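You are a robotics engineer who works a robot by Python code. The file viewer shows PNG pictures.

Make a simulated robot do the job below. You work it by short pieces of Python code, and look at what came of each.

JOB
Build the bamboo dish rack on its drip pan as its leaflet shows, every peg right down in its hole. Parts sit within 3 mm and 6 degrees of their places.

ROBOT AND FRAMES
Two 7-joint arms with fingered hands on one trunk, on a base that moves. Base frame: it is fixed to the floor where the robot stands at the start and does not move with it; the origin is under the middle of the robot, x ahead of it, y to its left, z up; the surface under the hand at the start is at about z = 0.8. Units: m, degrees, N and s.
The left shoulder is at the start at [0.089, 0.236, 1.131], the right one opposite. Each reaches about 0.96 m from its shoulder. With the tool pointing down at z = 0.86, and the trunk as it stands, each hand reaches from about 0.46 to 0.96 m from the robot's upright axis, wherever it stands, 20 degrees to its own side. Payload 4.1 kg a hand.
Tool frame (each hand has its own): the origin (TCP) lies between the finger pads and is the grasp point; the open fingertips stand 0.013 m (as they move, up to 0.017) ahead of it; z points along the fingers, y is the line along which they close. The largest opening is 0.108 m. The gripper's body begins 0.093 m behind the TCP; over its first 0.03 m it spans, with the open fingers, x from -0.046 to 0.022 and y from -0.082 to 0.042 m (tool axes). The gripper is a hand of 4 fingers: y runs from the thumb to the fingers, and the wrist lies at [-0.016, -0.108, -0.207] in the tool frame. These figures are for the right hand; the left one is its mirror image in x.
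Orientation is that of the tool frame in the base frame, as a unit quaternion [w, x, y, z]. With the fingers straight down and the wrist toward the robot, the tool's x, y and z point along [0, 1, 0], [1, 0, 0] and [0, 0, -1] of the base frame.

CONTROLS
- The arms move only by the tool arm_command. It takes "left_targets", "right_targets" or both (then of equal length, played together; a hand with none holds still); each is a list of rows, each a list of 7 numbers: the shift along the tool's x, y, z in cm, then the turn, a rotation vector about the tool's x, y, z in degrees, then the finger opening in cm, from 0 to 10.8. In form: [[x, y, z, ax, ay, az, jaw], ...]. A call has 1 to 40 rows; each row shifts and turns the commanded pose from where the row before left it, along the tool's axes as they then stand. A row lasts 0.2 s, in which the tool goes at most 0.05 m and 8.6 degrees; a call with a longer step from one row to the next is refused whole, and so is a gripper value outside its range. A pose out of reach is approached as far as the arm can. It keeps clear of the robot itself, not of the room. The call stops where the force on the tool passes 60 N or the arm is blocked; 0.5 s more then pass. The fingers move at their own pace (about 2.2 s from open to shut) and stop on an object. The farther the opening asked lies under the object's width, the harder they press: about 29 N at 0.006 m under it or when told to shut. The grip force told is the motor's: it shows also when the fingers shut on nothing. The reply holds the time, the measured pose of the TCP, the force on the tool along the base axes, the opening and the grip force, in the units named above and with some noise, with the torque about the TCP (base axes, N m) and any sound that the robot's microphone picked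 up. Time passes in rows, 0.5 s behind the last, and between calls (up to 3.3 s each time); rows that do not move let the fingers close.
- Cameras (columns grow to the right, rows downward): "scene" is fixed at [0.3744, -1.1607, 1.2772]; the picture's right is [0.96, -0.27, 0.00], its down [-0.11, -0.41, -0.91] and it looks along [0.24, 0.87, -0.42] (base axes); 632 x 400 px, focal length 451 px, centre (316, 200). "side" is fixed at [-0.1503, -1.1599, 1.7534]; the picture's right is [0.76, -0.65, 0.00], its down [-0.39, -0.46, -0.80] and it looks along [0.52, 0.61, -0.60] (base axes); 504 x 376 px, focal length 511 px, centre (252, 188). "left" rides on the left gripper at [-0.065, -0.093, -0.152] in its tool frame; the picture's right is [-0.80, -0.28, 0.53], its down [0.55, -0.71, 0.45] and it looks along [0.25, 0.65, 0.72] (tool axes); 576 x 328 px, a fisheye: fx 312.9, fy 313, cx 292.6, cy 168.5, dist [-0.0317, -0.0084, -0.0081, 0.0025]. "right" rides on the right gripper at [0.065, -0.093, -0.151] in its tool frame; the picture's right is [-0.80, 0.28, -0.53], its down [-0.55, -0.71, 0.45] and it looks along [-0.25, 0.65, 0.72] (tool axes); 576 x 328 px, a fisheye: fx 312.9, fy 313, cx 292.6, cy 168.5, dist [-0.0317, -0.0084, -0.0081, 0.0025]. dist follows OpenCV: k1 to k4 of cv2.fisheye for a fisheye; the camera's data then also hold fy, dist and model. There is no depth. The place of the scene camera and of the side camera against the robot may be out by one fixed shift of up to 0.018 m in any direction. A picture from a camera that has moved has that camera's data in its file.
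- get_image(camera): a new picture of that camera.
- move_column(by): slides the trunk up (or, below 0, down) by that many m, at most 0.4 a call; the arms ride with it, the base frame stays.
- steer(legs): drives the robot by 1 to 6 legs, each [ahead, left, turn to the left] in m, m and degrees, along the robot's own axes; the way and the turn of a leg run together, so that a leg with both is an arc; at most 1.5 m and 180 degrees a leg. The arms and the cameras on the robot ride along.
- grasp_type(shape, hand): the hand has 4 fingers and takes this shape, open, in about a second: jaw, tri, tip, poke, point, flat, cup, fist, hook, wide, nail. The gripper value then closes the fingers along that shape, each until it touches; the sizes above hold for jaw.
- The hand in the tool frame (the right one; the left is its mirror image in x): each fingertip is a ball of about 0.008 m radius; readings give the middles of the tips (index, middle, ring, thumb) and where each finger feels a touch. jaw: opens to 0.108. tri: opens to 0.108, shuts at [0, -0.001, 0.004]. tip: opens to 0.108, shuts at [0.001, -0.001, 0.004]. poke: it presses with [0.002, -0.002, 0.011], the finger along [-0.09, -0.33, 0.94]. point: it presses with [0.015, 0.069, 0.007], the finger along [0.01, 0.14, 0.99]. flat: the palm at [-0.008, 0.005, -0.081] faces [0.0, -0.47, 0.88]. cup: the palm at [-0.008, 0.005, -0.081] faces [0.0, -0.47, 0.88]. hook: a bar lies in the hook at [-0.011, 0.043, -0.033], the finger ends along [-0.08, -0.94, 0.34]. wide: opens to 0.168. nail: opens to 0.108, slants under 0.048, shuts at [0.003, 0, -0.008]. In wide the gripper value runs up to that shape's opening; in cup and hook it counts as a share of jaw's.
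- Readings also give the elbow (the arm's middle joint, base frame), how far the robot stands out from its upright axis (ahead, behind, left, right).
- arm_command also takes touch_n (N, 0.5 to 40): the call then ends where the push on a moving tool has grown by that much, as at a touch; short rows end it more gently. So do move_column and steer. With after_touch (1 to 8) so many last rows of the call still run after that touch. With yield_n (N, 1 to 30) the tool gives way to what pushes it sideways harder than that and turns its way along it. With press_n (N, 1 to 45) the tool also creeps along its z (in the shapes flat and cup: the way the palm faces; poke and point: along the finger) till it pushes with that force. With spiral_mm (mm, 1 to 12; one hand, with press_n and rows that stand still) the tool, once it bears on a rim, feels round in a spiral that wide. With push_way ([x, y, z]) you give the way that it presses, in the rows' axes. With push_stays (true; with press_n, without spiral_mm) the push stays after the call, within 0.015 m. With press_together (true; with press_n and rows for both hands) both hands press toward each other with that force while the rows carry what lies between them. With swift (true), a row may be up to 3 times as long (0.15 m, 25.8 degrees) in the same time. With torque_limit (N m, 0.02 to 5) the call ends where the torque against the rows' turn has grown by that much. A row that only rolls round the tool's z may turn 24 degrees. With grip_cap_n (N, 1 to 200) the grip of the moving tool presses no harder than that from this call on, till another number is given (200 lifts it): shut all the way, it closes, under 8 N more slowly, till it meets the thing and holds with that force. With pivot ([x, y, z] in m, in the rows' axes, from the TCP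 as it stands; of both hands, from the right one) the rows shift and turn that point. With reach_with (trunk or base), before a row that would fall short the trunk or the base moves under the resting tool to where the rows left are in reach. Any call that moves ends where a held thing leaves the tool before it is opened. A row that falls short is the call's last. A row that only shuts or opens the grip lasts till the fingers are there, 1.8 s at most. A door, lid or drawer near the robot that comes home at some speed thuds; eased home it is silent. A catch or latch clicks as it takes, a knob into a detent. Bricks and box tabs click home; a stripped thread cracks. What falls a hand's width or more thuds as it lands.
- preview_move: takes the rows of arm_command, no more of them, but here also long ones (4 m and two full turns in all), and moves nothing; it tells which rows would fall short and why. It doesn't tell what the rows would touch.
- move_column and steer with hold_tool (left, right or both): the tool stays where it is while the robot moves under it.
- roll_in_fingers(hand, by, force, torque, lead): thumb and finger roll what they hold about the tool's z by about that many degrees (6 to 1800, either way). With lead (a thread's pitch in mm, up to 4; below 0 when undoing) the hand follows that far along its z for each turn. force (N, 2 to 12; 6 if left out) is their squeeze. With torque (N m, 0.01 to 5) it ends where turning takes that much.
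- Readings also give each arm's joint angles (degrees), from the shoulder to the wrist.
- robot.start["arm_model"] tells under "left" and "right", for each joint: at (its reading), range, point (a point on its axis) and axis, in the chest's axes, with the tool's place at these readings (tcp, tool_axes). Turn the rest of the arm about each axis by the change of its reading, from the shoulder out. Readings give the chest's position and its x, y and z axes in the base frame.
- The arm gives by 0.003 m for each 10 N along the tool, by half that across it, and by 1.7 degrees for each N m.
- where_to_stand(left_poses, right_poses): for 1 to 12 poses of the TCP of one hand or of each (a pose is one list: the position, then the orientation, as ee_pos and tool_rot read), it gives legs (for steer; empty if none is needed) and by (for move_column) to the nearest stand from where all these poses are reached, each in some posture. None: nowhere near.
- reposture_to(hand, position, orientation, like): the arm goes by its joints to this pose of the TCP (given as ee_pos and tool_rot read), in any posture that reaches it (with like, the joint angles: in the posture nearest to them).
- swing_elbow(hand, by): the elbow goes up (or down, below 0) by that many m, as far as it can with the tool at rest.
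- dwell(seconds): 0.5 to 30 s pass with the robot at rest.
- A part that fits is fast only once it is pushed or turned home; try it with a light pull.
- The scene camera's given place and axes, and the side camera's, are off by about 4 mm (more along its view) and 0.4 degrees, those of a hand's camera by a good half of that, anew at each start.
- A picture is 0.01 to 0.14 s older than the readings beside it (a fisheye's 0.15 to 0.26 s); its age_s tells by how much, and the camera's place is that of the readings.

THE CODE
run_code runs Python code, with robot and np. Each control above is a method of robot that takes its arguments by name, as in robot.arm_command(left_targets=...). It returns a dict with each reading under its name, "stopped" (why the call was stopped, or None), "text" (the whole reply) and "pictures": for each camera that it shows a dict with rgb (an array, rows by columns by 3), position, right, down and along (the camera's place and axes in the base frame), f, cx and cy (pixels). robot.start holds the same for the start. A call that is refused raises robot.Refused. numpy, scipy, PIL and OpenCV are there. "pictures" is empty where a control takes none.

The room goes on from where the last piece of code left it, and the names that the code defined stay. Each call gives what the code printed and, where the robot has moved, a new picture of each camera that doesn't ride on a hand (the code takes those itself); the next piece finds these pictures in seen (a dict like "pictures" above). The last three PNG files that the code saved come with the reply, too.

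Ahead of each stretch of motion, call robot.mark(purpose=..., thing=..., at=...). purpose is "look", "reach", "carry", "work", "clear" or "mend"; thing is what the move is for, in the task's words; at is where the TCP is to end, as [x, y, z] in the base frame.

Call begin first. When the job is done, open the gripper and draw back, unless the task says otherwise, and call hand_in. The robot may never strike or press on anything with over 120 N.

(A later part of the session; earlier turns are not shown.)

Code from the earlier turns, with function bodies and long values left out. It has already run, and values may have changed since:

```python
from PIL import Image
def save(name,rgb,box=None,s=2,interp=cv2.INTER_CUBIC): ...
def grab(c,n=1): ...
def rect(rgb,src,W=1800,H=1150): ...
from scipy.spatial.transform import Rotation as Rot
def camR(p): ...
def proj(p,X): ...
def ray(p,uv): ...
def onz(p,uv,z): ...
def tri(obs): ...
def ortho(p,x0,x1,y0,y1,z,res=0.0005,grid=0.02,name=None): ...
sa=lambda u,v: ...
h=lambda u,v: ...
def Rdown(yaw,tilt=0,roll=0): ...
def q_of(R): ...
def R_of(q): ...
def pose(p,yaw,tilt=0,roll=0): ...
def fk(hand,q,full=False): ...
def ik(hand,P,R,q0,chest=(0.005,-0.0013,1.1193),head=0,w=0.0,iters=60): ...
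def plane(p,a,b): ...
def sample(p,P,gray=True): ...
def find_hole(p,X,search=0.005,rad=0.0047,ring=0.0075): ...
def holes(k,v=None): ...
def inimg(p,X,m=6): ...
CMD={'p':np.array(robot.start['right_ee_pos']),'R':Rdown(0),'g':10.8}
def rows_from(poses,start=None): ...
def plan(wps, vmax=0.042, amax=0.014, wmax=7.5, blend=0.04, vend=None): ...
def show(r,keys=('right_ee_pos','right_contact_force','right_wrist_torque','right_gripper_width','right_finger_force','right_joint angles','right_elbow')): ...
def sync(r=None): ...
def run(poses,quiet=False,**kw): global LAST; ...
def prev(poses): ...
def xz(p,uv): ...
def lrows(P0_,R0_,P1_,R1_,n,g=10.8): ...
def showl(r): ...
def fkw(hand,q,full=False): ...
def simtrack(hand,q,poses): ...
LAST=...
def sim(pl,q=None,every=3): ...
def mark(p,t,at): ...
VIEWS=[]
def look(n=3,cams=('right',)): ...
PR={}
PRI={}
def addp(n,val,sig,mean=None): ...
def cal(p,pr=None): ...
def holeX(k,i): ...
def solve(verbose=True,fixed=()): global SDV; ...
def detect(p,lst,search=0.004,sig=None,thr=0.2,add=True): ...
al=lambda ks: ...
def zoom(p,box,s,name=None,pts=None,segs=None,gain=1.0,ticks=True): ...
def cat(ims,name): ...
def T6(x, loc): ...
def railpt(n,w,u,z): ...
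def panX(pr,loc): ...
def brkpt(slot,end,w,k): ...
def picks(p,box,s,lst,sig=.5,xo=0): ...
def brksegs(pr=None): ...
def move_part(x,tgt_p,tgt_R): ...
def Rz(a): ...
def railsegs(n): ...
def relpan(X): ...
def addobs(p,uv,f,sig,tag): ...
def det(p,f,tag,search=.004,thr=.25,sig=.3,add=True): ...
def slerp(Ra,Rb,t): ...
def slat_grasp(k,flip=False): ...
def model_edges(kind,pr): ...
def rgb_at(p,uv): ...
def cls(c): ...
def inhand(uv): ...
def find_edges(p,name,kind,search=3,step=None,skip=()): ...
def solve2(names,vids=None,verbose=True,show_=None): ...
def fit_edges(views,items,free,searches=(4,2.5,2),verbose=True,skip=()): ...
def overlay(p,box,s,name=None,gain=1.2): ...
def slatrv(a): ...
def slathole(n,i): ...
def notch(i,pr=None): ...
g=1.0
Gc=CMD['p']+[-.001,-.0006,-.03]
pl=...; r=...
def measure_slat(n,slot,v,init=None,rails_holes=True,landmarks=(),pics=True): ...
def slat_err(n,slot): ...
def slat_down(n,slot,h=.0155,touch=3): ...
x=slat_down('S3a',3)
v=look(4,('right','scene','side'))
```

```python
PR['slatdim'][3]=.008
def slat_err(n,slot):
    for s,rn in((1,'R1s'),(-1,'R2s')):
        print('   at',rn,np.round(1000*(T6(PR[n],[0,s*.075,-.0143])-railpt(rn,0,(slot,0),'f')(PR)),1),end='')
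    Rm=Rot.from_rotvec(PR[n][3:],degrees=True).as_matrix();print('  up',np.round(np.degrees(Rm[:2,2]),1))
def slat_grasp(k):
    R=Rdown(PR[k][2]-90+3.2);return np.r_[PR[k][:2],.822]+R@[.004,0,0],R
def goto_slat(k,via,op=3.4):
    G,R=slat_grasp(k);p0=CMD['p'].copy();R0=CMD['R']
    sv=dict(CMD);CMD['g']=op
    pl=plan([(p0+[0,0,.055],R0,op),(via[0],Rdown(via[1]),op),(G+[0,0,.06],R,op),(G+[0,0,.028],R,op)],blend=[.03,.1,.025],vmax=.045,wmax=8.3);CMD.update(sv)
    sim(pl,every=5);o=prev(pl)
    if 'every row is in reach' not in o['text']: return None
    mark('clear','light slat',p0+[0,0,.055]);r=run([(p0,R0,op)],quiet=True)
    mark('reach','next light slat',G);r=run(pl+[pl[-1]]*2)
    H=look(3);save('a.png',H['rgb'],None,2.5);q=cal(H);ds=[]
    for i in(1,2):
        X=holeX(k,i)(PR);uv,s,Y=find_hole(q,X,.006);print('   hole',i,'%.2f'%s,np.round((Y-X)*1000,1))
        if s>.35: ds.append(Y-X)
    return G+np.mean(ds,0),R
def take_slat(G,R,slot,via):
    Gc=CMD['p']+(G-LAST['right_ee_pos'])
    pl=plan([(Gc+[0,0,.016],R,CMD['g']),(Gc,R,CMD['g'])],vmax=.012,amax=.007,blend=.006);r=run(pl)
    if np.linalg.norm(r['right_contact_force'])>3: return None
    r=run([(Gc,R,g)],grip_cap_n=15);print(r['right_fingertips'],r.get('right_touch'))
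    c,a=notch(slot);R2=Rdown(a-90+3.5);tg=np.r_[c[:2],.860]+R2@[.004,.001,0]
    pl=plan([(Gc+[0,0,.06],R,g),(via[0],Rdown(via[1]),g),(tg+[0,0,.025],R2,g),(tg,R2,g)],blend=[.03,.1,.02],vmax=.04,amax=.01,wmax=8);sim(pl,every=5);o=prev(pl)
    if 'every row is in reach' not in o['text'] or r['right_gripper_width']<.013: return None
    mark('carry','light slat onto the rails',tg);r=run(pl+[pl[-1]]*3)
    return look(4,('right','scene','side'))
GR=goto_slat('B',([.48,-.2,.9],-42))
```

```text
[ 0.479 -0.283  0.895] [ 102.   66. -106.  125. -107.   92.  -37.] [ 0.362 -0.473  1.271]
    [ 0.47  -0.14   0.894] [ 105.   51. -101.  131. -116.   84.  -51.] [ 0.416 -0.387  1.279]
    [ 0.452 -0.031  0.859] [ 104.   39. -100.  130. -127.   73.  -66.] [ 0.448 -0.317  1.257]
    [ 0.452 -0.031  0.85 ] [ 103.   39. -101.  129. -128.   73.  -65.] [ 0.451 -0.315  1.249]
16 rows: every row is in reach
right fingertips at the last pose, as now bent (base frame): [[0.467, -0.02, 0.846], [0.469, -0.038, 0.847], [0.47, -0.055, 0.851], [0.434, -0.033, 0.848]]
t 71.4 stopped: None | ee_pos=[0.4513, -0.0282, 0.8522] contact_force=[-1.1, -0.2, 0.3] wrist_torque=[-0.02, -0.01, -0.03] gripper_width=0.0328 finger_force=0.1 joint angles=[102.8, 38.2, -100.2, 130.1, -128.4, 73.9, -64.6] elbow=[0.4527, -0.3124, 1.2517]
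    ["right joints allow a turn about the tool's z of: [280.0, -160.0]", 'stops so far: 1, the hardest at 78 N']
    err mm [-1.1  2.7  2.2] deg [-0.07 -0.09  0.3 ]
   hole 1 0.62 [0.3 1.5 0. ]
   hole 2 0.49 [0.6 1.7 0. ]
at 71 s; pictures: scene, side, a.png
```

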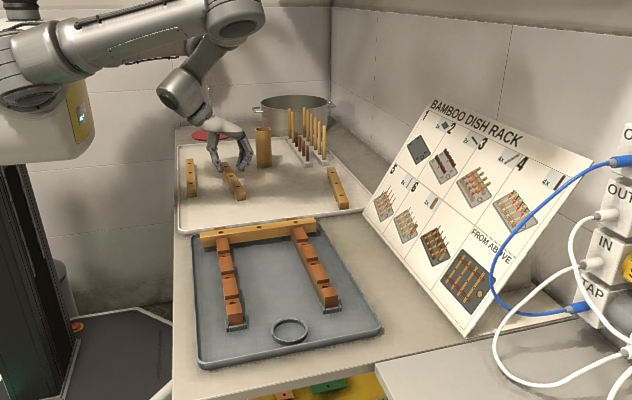

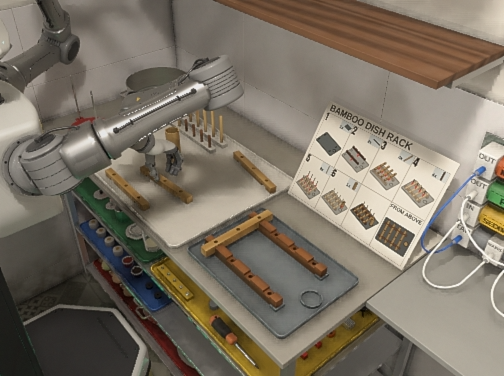

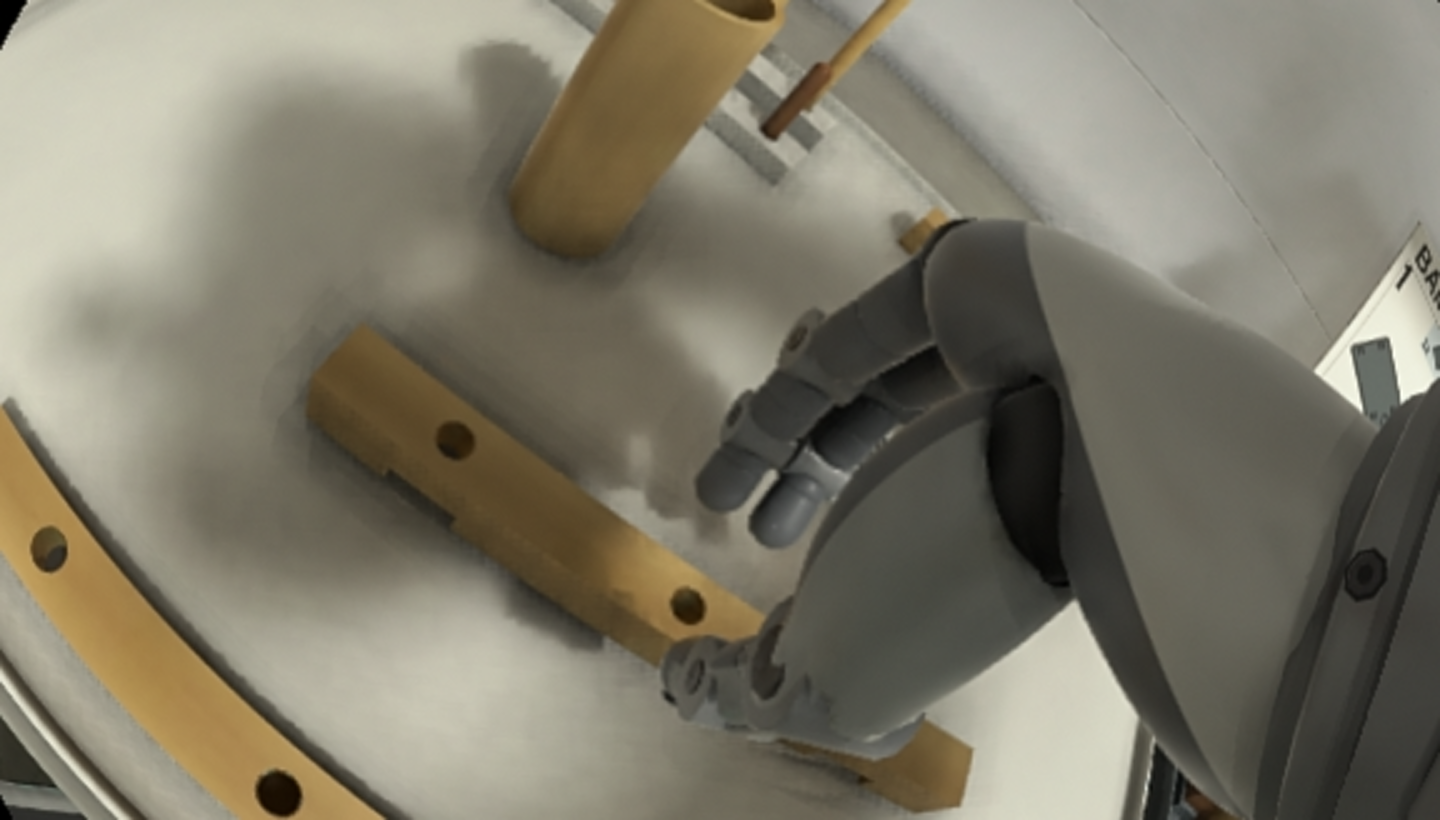

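```python
Sc=dict(scene=grab('scene',4),side=grab('side',4))
for c,p in Sc.items(): p['cam']=c;p['id']=len(VIEWS);VIEWS.append(p)
addp('S3',PR['S3b'],[.002]*3+[.05,.05,1]);PR['S3'][3:5]=0;PRI['S3'][0][3:5]=0
for c in Sc:
    for i in range(3): det(Sc[c],slathole('S3',i),('S3',i),sig=.35)
fit_edges(list(Sc.values()),[('S3','slat')],['S3'],(2.5,2),skip=('u',));slat_err('S3',3)
v=take_slat(*GR,2,([.48,-.25,.905],-35))
if v: measure_slat('S2a',2,v,landmarks=[('S3',2)])
```

```text
scene ('S3', 0) [220.9 232.4] 0.47 [-0.2 -0.5  0. ]
   scene ('S3', 1) [259.1 227.2] 0.43 [-0.2  0.   0. ]
   scene ('S3', 2) [295.6 222.1] 0.37 [-0.2  0.6  0. ]
   side ('S3', 0) [215.9 241.9] 0.45 [ 0.3 -0.4  0. ]
   side ('S3', 1) [238.2 229.2] 0.39 [ 0.3 -0.   0. ]
   side ('S3', 2) [259.3 217.5] 0.37 [-0.3 -0.2  0. ]
chi2 45.3 n 115
   S3 [  0.4744  -0.3636   0.8435   0.0062  -0.0031 -89.3451] +- [0.0002 0.0005 0.0004 0.0495 0.0495 0.2017]
   at R1s [ 0.1 -0.3  0.6]   at R2s [ 0.9 -0.8  0.8]  up [-0. -0.]
t 72.6 stopped: None | ee_pos=[0.4537, -0.0308, 0.8216] contact_force=[-1.1, -0.7, -0.2] wrist_torque=[0.0, 0.03, -0.02] gripper_width=0.0328 finger_force=0.2 joint angles=[99.2, 36.5, -102.1, 128.9, -133.0, 74.2, -63.3] elbow=[0.4596, -0.3117, 1.2227]
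    ["right joints allow a turn about the tool's z of: [290.0, -160.0]", 'stops so far: 1, the hardest at 78 N']
    err mm [-0.3  1.1  1.8] deg [-0.07 -0.09  0.3 ]
t 73.9 stopped: None | ee_pos=[0.4536, -0.0307, 0.8216] contact_force=[1.3, -1.1, 0.7] wrist_torque=[0.01, 0.0, -0.01] gripper_width=0.0182 finger_force=14.5 joint angles=[99.2, 36.5, -102.1, 128.9, -133.0, 74.3, -63.3] elbow=[0.4596, -0.3117, 1.2227]
    ["right joints allow a turn about the tool's z of: [290.0, -160.0]", 'stops so far: 1, the hardest at 78 N']
    err mm [-0.4  1.2  1.8] deg [-0.07 -0.09  0.3 ]
[[0.0084, 0.0167, 0.0039], [-0.0088, 0.0169, 0.0048], [-0.0277, 0.014, -0.0006], [0.0002, -0.0169, 0.003]] [[0.0085, 0.0114, 0.004], [-0.0089, 0.01, 0.003], [-0.0278, 0.0083, -0.0003], [-0.0011, -0.0107, 0.0032]]
    [ 0.462 -0.101  0.888] [ 105.   50. -101.  133. -122.   77.  -62.] [ 0.42  -0.376  1.28 ]
    [ 0.478 -0.275  0.9  ] [ 104.   71. -107.  131. -116.   84.  -53.] [ 0.338 -0.491  1.283]
    [ 0.478 -0.411  0.887] [ 100.   82. -111.  119. -109.   89.  -43.] [ 0.281 -0.542  1.265]
    [ 0.478 -0.434  0.86 ] [  96.   81. -113.  115. -109.   88.  -40.] [ 0.285 -0.545  1.252]
18 rows: every row is in reach
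right fingertips at the last pose, as now bent (base frame): [[0.486, -0.45, 0.856], [0.469, -0.45, 0.856], [0.45, -0.449, 0.86], [0.476, -0.416, 0.858]]
t 78.6 stopped: None | ee_pos=[0.4783, -0.4333, 0.86] contact_force=[0.4, 0.2, 0.4] wrist_torque=[-0.02, 0.17, -0.06] gripper_width=0.0172 finger_force=15.3 joint angles=[95.7, 81.8, -111.3, 116.1, -109.0, 88.6, -39.8] elbow=[0.2808, -0.5484, 1.2488]
    ["right joints allow a turn about the tool's z of: [240.0, -90.0]", 'stops so far: 1, the hardest at 78 N']
    err mm [0.3 0.4 0. ] deg [ 0.22  0.24 -0.05]
   right ('S2a', 0) [389.1 286.2] 0.00 [-7.2 -2.8  0. ]
   right ('S2a', 1) [291.3 231.3] 0.67 [4.1 2.4 0. ]
   right ('S2a', 2) [194.  149.3] 0.82 [ 2.2 -5.2  0. ]
   scene ('S2a', 0) [227.4 240.8] 0.00 [ 7.2 -5.   0. ]
   scene ('S2a', 2) [306.4 228.5] 0.59 [ 4.3 -2.1  0. ]
   side ('S2a', 0) [233.5 252.4] 0.00 [-2.6 -7.2  0. ]
   side ('S2a', 2) [279.  224.2] 0.52 [ 5.1 -4.7  0. ]
   right ('S3', 2) [116.7 270.6] 0.73 [-1.6  3.8  0. ]
   right ('R1s', 1) [228.5 123.4] 0.78 [-1.6  2.5  0. ]
chi2 86.2 n 301
   S2a [  0.4777  -0.4363   0.8602   7.6597  -1.1188 -90.2929] +- [0.0001 0.0002 0.0002 0.5189 0.504  0.085 ]
   v53 [-0.     -0.0028  0.0016  0.0099 -0.0072 -0.0057] +- [0.0003 0.0003 0.0001 0.0524 0.0675 0.0542]
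   at R1s [ 4.5 -3.7 24.7]   at R2s [ 5.9 -0.9 10.3]  up [-5.6 -4.1]
at 79 s; pictures: scene, side, a.png, b.png
```

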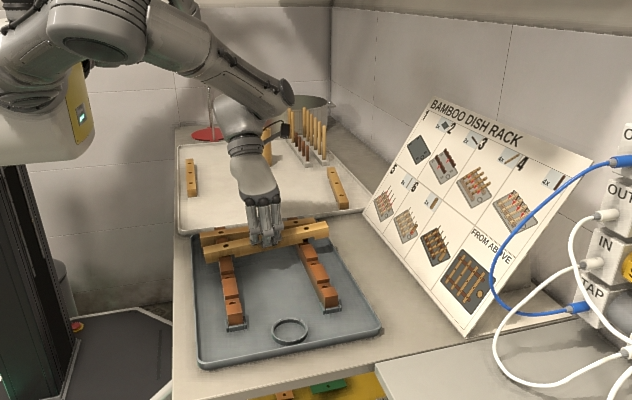

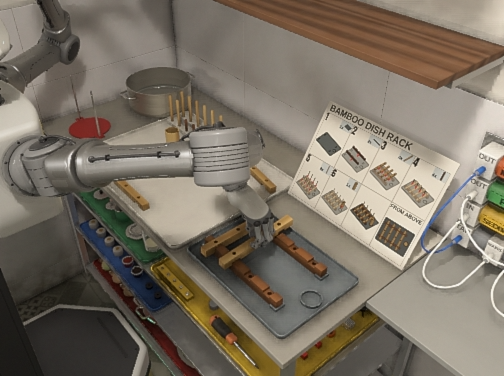

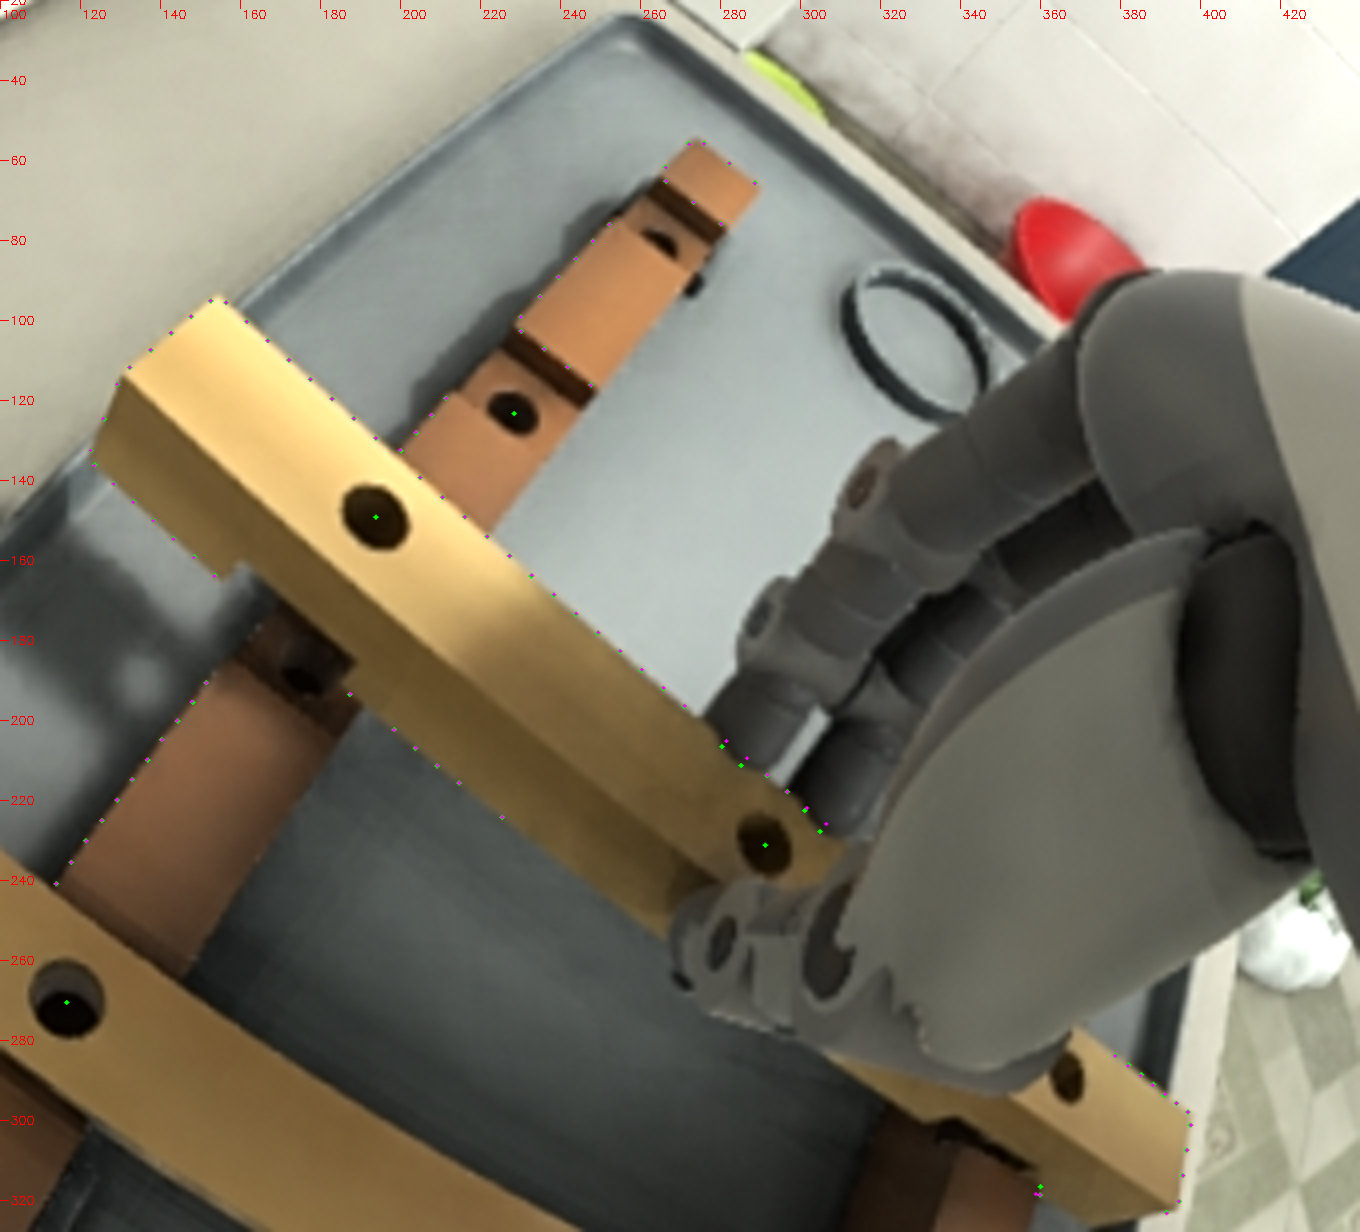

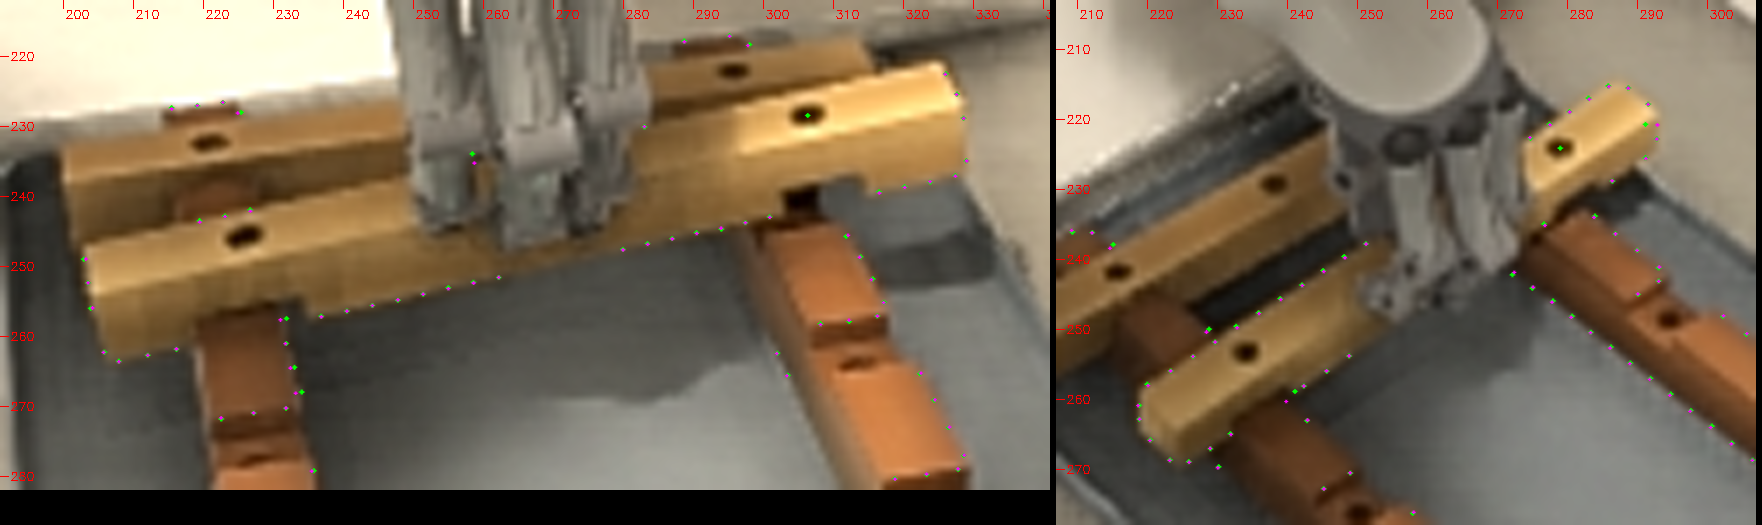

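```python
print(LAST['right_fingertips'],LAST.get('right_touch'),LAST.get('right_mean force'))
c,a=notch(2);P,R=move_part(PR['S2a'],c+[0,0,.0143+.0185],Rz(a-90));print(P-CMD['p'])
pl=[(CMD['p']+(P-CMD['p'])*[t*t,t*t,t]+[0,0,.003*np.sin(np.pi*t)],slerp(CMD['R'],R,t),g) for t in(.3,.6,.85,1)]
mark('mend','light slat, slipped in the grip: level it',P)
r=run(pl+[pl[-1]]*2);print(r['right_fingertips'],r.get('right_touch'),r.get('right_mean force'))
v=look(4,('right','scene','side'));measure_slat('S2b',2,v,np.r_[c+[0,0,.0328],0,0,a-90],landmarks=[('S3',2)])
```

```text
[[0.0093, 0.0165, 0.0042], [-0.0104, 0.0166, 0.0051], [-0.0271, 0.0112, -0.0011], [0.0002, -0.0169, 0.003]] [[0.0087, 0.0121, 0.0029], [-0.0093, 0.0102, 0.0043], [-0.026, 0.0074, 0.0042], [-0.0011, -0.0107, 0.0028]] [0.54, 0.38, 1.1]
[-0.0038  0.0033  0.0009]
t 80.3 stopped: None | ee_pos=[0.4736, -0.4312, 0.8607] contact_force=[0.0, -0.4, -1.1] wrist_torque=[0.0, -0.03, -0.03] gripper_width=0.0171 finger_force=15.0 joint angles=[97.6, 77.4, -114.0, 114.0, -106.6, 93.0, -41.6] elbow=[0.3056, -0.5296, 1.2486]
    ["right joints allow a turn about the tool's z of: [240.0, -100.0]", 'stops so far: 1, the hardest at 78 N']
    err mm [-0.5 -0.8 -0.2] deg [-0.03  0.02 -0.1 ]
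[[0.0093, 0.0165, 0.0042], [-0.0104, 0.0166, 0.0051], [-0.0278, 0.0105, 0.0002], [0.0002, -0.0169, 0.003]] [[0.0094, 0.0123, 0.0041], [-0.009, 0.0106, 0.005], [-0.0243, 0.0084, 0.0069], [-0.0012, -0.0111, 0.0046]] [0.09, 0.45, -0.49]
   right ('S2b', 0) [362.9 291.3] 0.55 [3.  4.7 0. ]
   right ('S2b', 1) [292.1 231.7] 0.69 [-1.6  0.9  0. ]
   right ('S2b', 2) [197.9 145.8] 0.84 [-1.3 -3.1  0. ]
   scene ('S2b', 0) [222.9 243.6] 0.00 [-0.8 -7.2  0. ]
   scene ('S2b', 2) [303.5 228.6] 0.00 [1.  7.2 0. ]
   side ('S2b', 0) [232.3 252.8] 0.53 [-2.9 -4.   0. ]
   side ('S2b', 2) [276.7 224.4] 0.45 [3.  3.2 0. ]
   right ('S3', 2) [109.9 255.1] 0.68 [-1.1  2.7  0. ]
   right ('R1s', 1) [223.7 117. ] 0.71 [-0.8  0.9  0. ]
chi2 97.1 n 332
   S2b [  0.4732  -0.4337   0.8616   2.477   -3.0486 -89.7065] +- [0.0001 0.0002 0.0001 0.4941 0.4938 0.08  ]
   v56 [-0.0002 -0.0021  0.0011  0.1357 -0.0908 -0.0898] +- [0.0003 0.0002 0.0002 0.0483 0.0654 0.0518]
   at R1s [-0.3 -1.  23.4]   at R2s [ 0.6 -0.6 14.4]  up [-3.5  0.4]
at 80 s; pictures: scene, side, a.png, b.png
```

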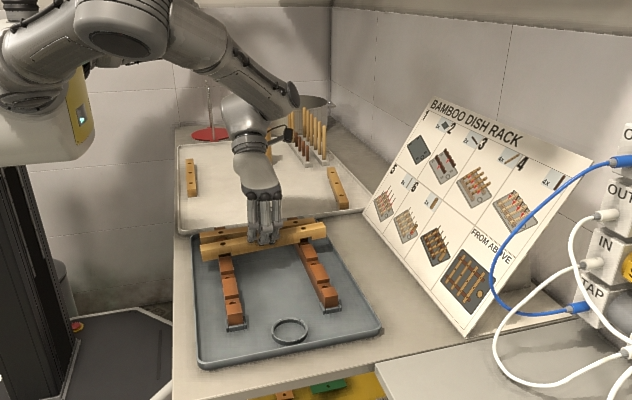

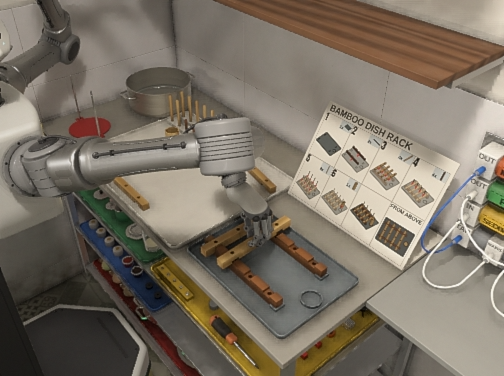

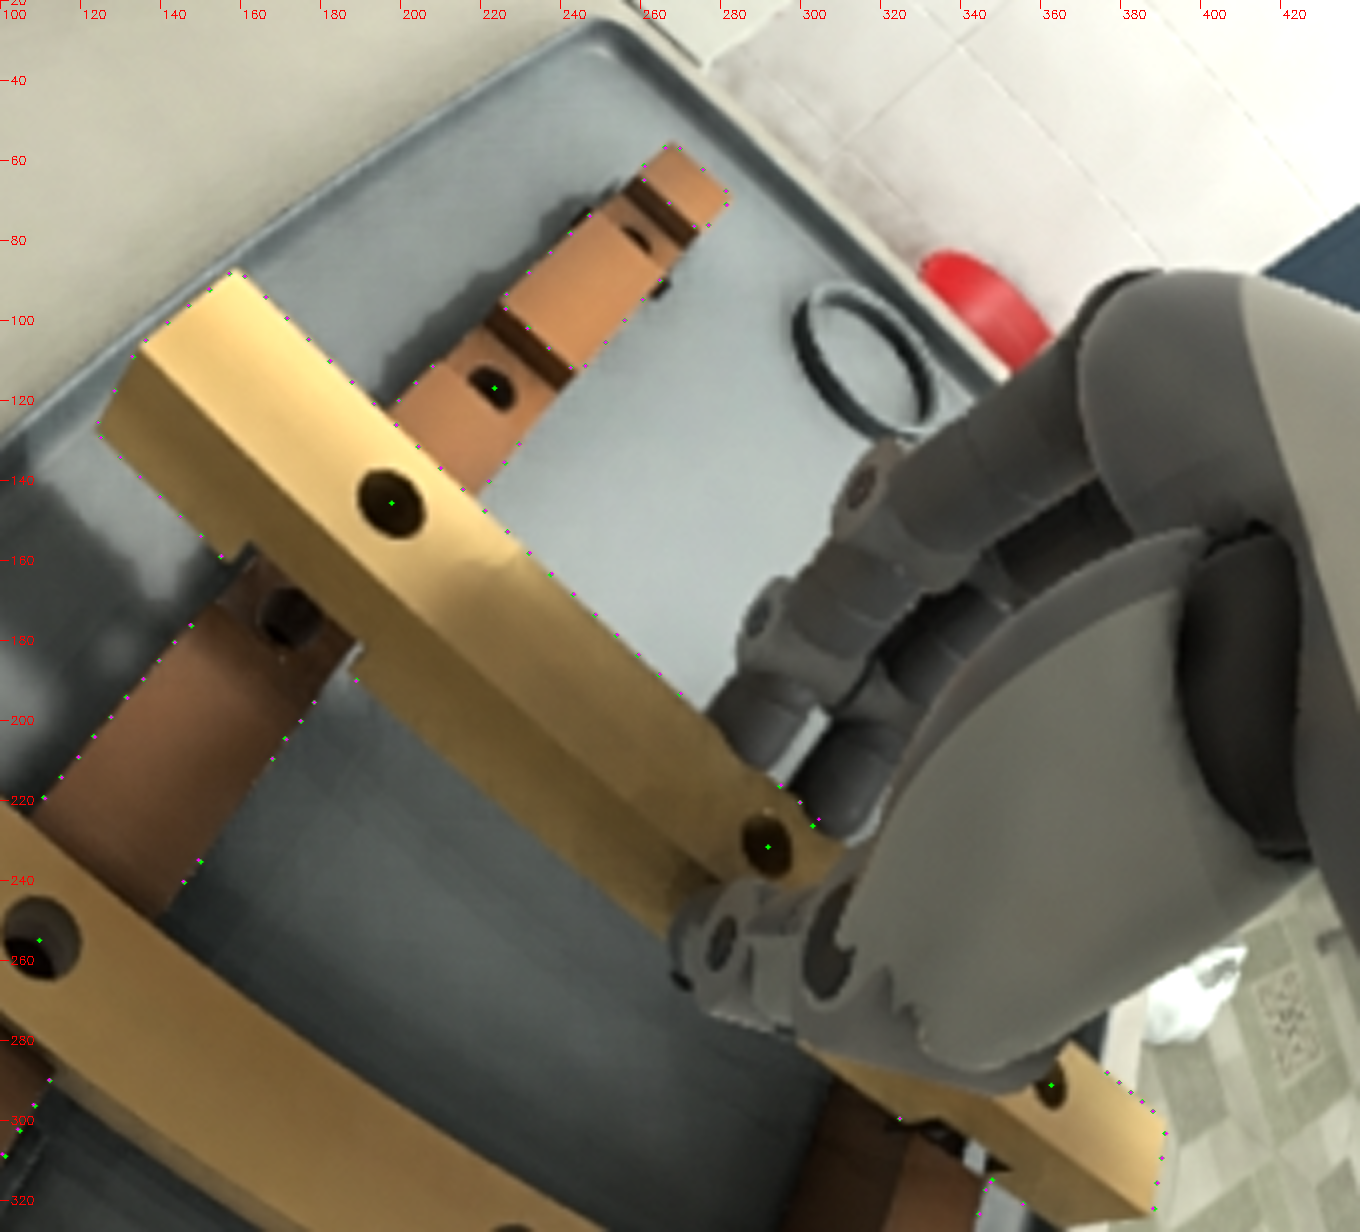

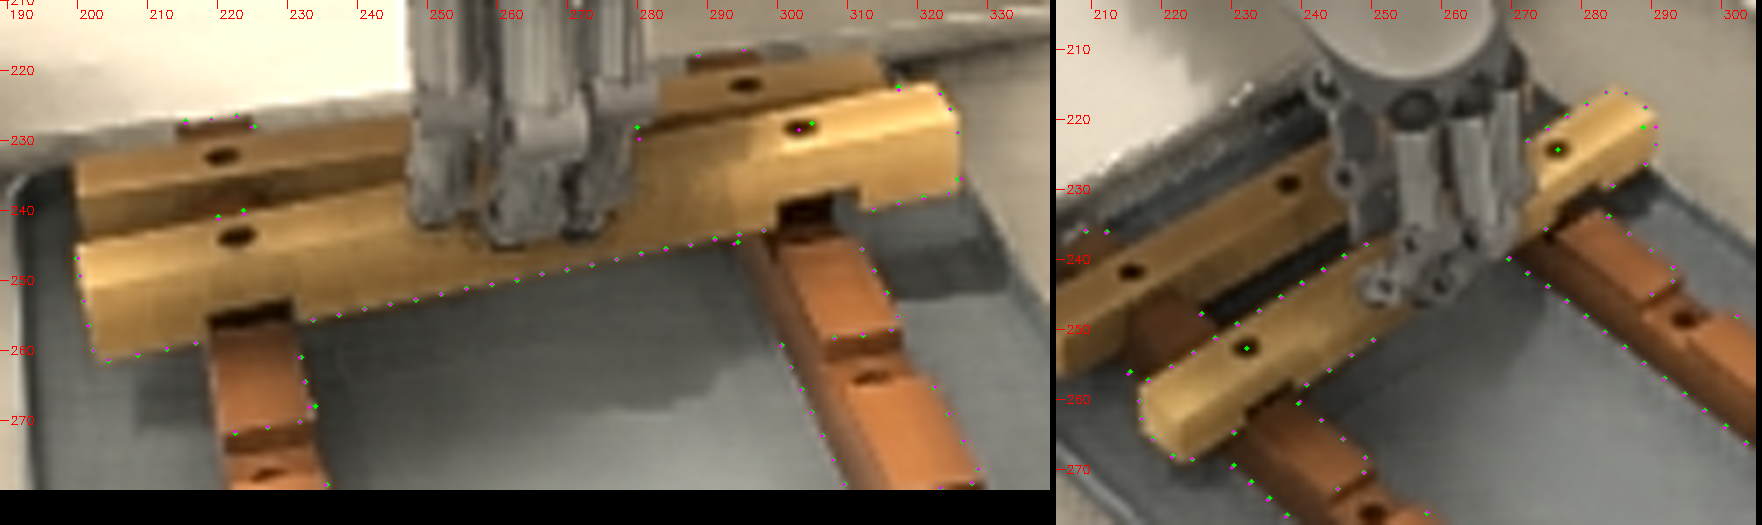

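```python
p0=CMD['p']+[.0002,.0008,0];R=Rot.from_rotvec([0,1.0,.15],degrees=True).as_matrix()@CMD['R']
pl=[(p0-[0,0,dz],R,g) for dz in np.arange(.0005,.026,.002)]
mark('work','light slat into the notches of both rails',p0-[0,0,.019])
r=run(pl,touch_n=5);print('sank',p0[2]-r['right_ee_pos'][2])
if r['stopped']: CMD['p'][2]=r['right_ee_pos'][2]
v=look(4,('right','scene','side'));measure_slat('S2c',2,v,np.r_[c+[0,0,.0328-(p0[2]-CMD['p'][2])],0,0,a-90],landmarks=[('S3',2)])
```

```text
t 83.3 stopped: stopped in row 13 (right hand): the force on the tool changed by as much as was asked; the commanded pose now lies on the row's line, as far along as the tool got | ee_pos=[0.474, -0.4301, 0.843] contact_force=[-0.3, 0.7, 1.0] wrist_torque=[-0.02, 0.12, 0.04] gripper_width=0.0177 finger_force=15.0 joint angles=[95.3, 75.9, -114.0, 112.7, -106.9, 91.8, -41.4] elbow=[0.3155, -0.5271, 1.2419]
    ["right joints allow a turn about the tool's z of: [240.0, -90.0]", 'stops so far: 1, the hardest at 78 N', "stopped in row 13 (right hand): the force on the tool changed by as much as was asked; the commanded pose now lies on the row's line, as far along as the tool got"]
    err mm [-0.3 -0.5  6.6] deg [ 0.03  0.28 -0.3 ]
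sank 0.01788965084529437
   right ('S2c', 0) [365.9 290.4] 0.58 [-3.3  1.4  0. ]
   right ('S2c', 1) [291.8 231.4] 0.59 [-2.7  1.1  0. ]
   right ('S2c', 2) [195.6 147.7] 0.80 [-2.3  0.6  0. ]
   scene ('S2c', 0) [223.3 250.4] 0.61 [-1.2 -0.6  0. ]
   scene ('S2c', 2) [303.5 238.8] 0.50 [-1.1  0.   0. ]
   side ('S2c', 0) [232.  256.8] 0.54 [-1.1 -0.2  0. ]
   side ('S2c', 2) [276.2 230.9] 0.46 [-1.3 -0.3  0. ]
   right ('S3', 2) [116.2 244.9] 0.67 [-2.2  2.1  0. ]
   right ('R1s', 1) [237.4 100.7] 0.64 [-2.  -1.1  0. ]
chi2 121.2 n 332
   S2c [  0.4734  -0.4328   0.8431   0.8236   0.338  -89.7347] +- [0.0001 0.0002 0.0002 0.5715 0.5647 0.0843]
   v59 [-0.0019 -0.0022  0.0011  0.112  -0.085  -0.1044] +- [0.0003 0.0002 0.0002 0.0501 0.0649 0.0575]
   at R1s [-0.8  0.2  0.6]   at R2s [-0.1  0.7  0. ]  up [-0.3 -0.7]
at 83 s; pictures: scene, side, a.png, b.png
```

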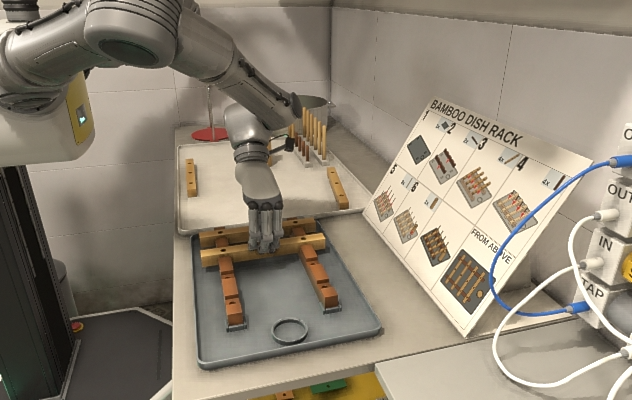

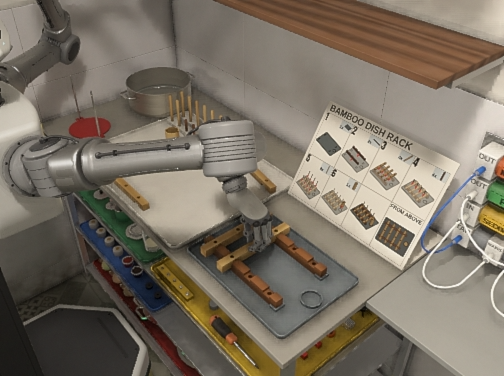

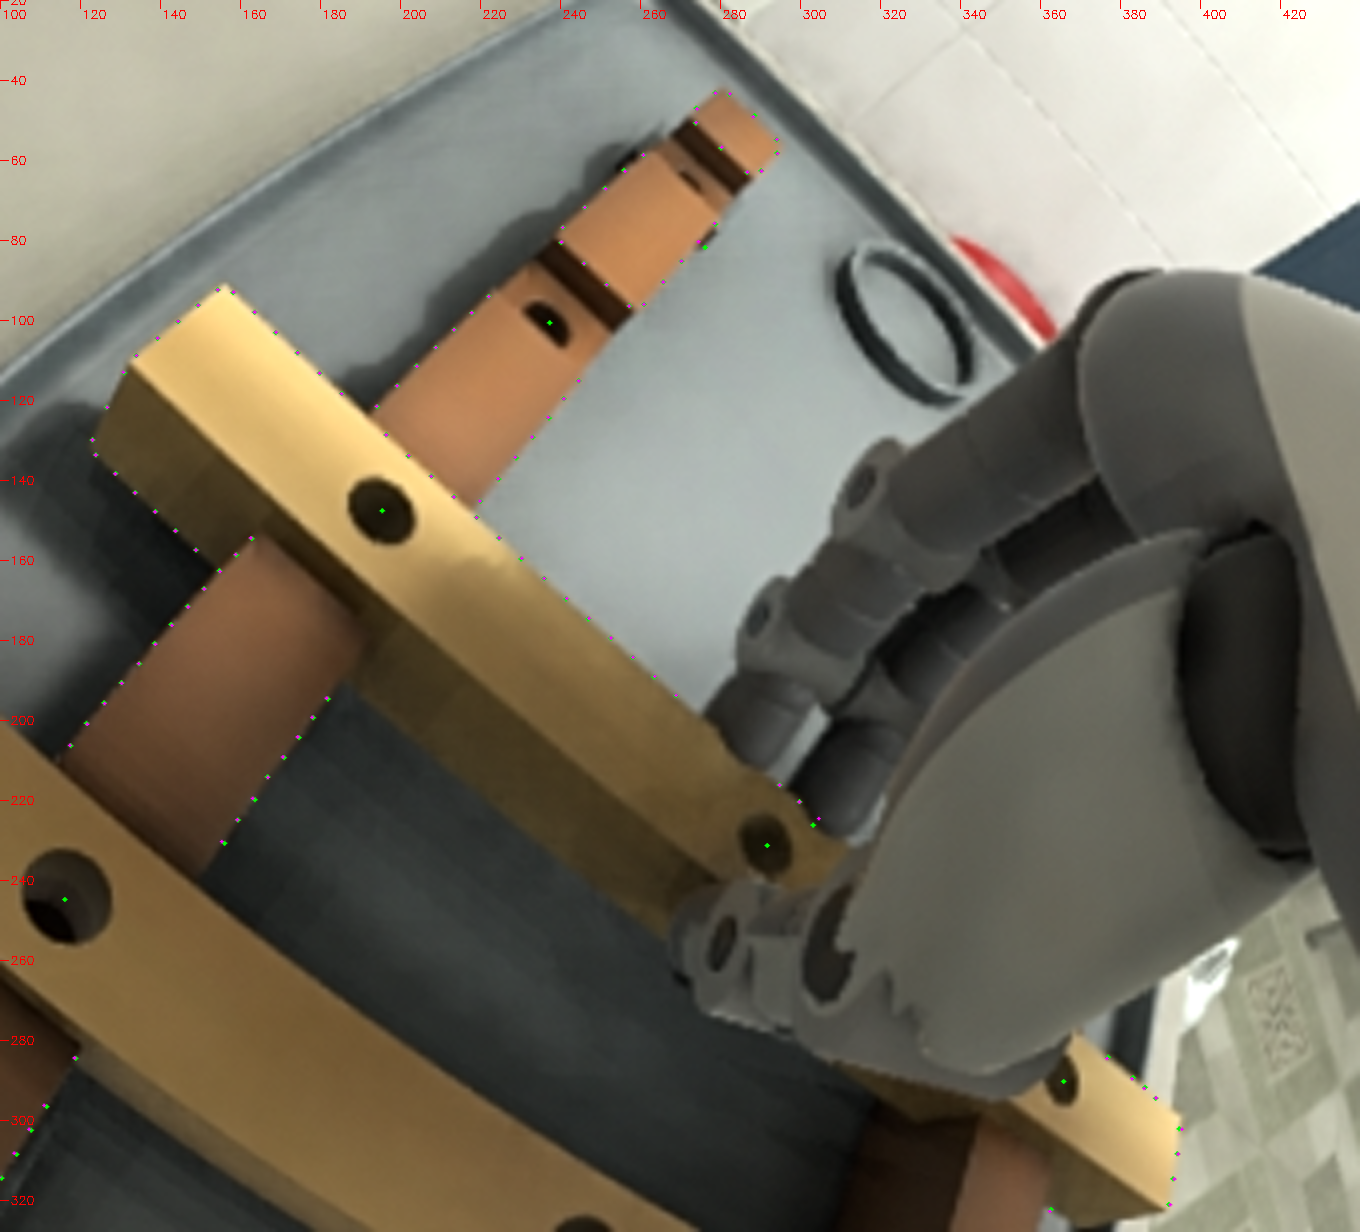

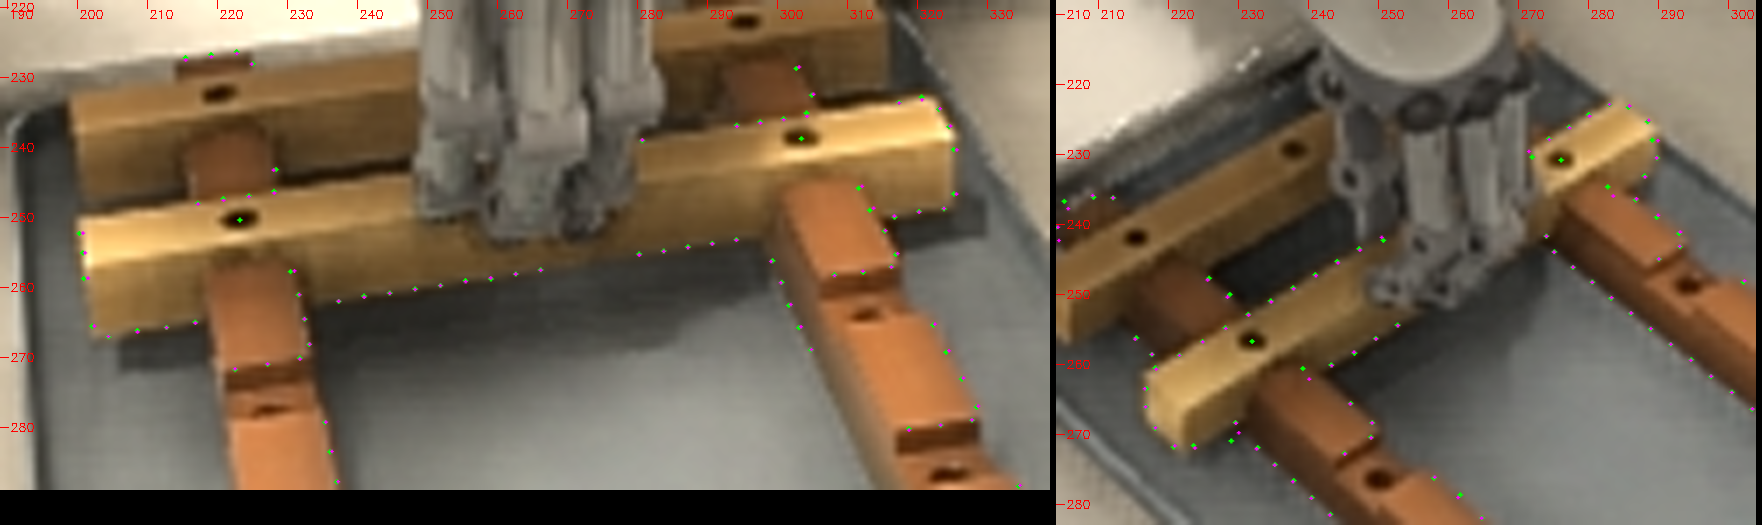

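```python
hv=[p for p in VIEWS if p['cam']=='right']
print([(p['id'],np.round(p['position'],3)) for p in hv])
pa=[p for p in hv if abs(p['position'][0]-.30)<.03 and p['position'][1]>.1]
pb=[p for p in hv if abs(p['position'][0]-.35)<.03 and 0<p['position'][1]<.06]
ims=[ortho(cal(p),0.29,0.38,0.0,0.22,0.817,res=0.0002,grid=0.01) for p in (pa[0],pb[0])]
Image.fromarray(np.vstack(ims)).save('a.png')
p=[p for p in VIEWS if p['cam']=='scene'][-1]
zoom(p,(168,140,215,215),14,'b.png',segs=[([.315,-.2,.817],[.315,.2,.817]),([.325,-.2,.805],[.325,.2,.805])]);
```

```text
[(3, array([ 0.435, -0.249,  1.238])), (4, array([0.54 , 0.074, 1.08 ])), (7, array([0.542, 0.084, 0.972])), (9, array([0.543, 0.084, 0.973])), (11, array([ 0.456, -0.431,  1.04 ])), (14, array([ 0.449, -0.446,  0.984])), (17, array([ 0.453, -0.442,  0.982])), (20, array([ 0.451, -0.443,  0.979])), (23, array([ 0.451, -0.444,  0.974])), (26, array([0.3  , 0.156, 1.067])), (28, array([0.303, 0.139, 0.999])), (30, array([0.3  , 0.138, 0.983])), (32, array([ 0.304, -0.402,  1.004])), (35, array([ 0.299, -0.404,  0.986])), (38, array([ 0.299, -0.405,  0.982])), (41, array([ 0.526, -0.16 ,  1.005])), (44, array([ 0.538, -0.268,  1.012])), (47, array([ 0.532, -0.262,  0.99 ])), (50, array([0.349, 0.02 , 1.003])), (53, array([ 0.537, -0.336,  1.012])), (56, array([ 0.545, -0.322,  0.999])), (59, array([ 0.547, -0.322,  0.98 ]))]
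at 83 s; pictures: a.png, b.png
```

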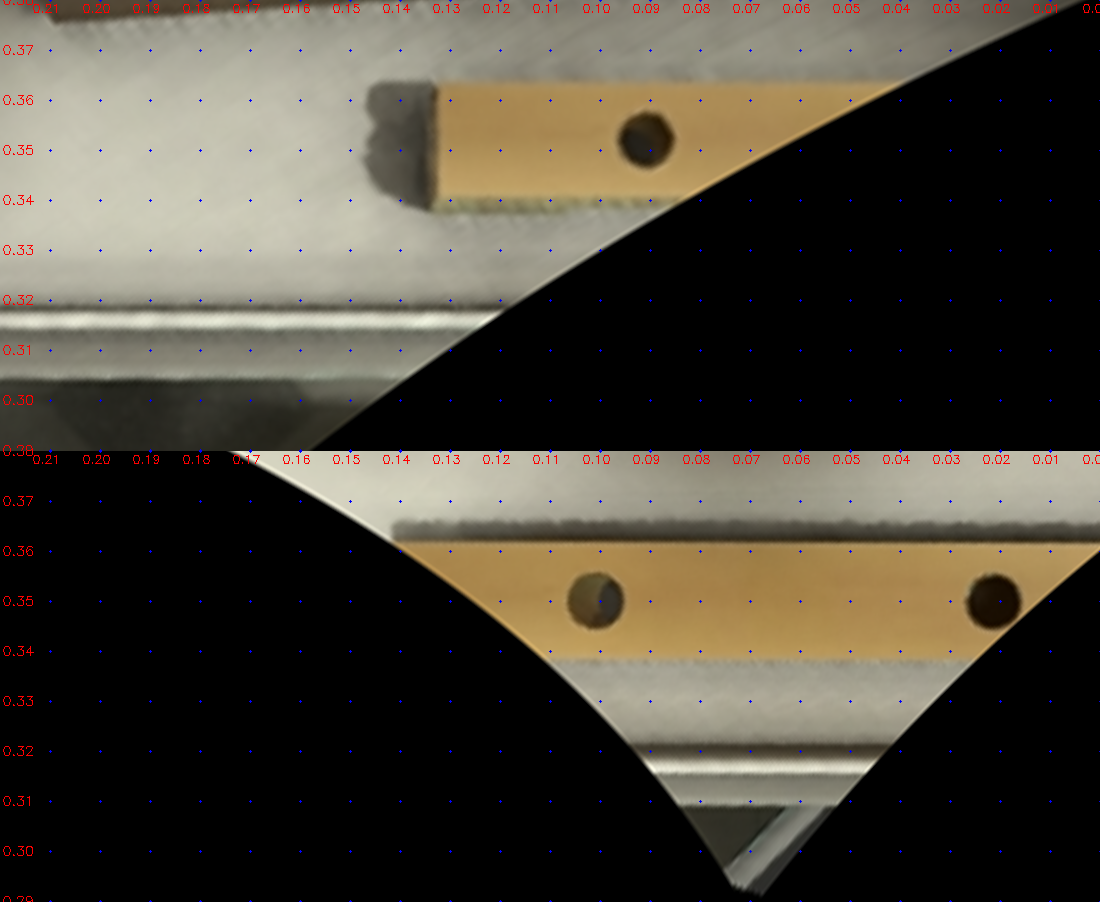

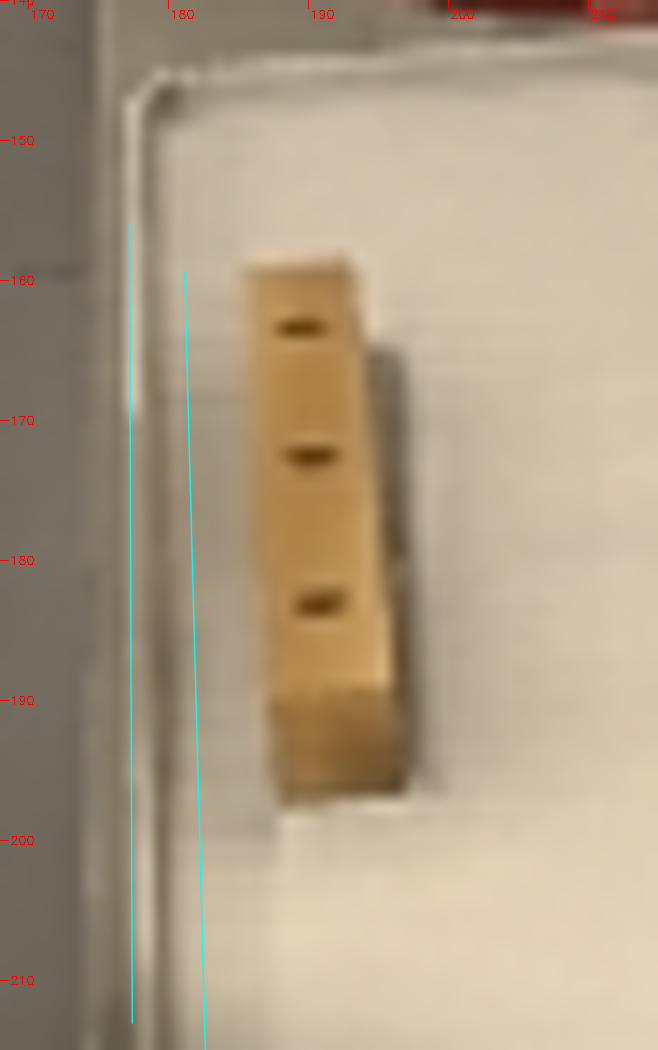

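```python
GR=goto_slat('A',([.46,-.2,.895],-48),op=3.0)
```

```text
[ 0.467 -0.319  0.897] [ 102.   70. -109.  124. -106.   94.  -41.] [ 0.345 -0.49   1.273]
    [ 0.419 -0.118  0.89 ] [ 105.   43.  -99.  135. -111.   92.  -36.] [ 0.439 -0.334  1.273]
    [0.349 0.022 0.859] [ 107.   19.  -95.  134. -119.   89.  -41.] [ 0.458 -0.178  1.246]
    [0.349 0.023 0.85 ] [ 106.   18.  -96.  134. -121.   89.  -41.] [ 0.46  -0.174  1.238]
16 rows: every row is in reach
right fingertips at the last pose, as now bent (base frame): [[0.365, 0.033, 0.847], [0.365, 0.014, 0.847], [0.361, -0.003, 0.852], [0.332, 0.022, 0.848]]
t 88.4 stopped: None | ee_pos=[0.3499, 0.023, 0.8498] contact_force=[0.1, 0.5, -0.8] wrist_torque=[0.01, -0.04, 0.03] gripper_width=0.0299 finger_force=0.0 joint angles=[105.8, 17.6, -95.2, 134.2, -121.0, 90.7, -40.2] elbow=[0.4613, -0.1736, 1.2371]
    ["right joints allow a turn about the tool's z of: [260.0, -160.0]", 'stops so far: 1, the hardest at 78 N']
    err mm [ 0.5  0.5 -0.2] deg [ 0.25 -0.24  0.08]
   hole 1 0.63 [1.  1.7 0. ]
   hole 2 0.55 [0.9 2.  0. ]
at 88 s; pictures: scene, side, a.png
```

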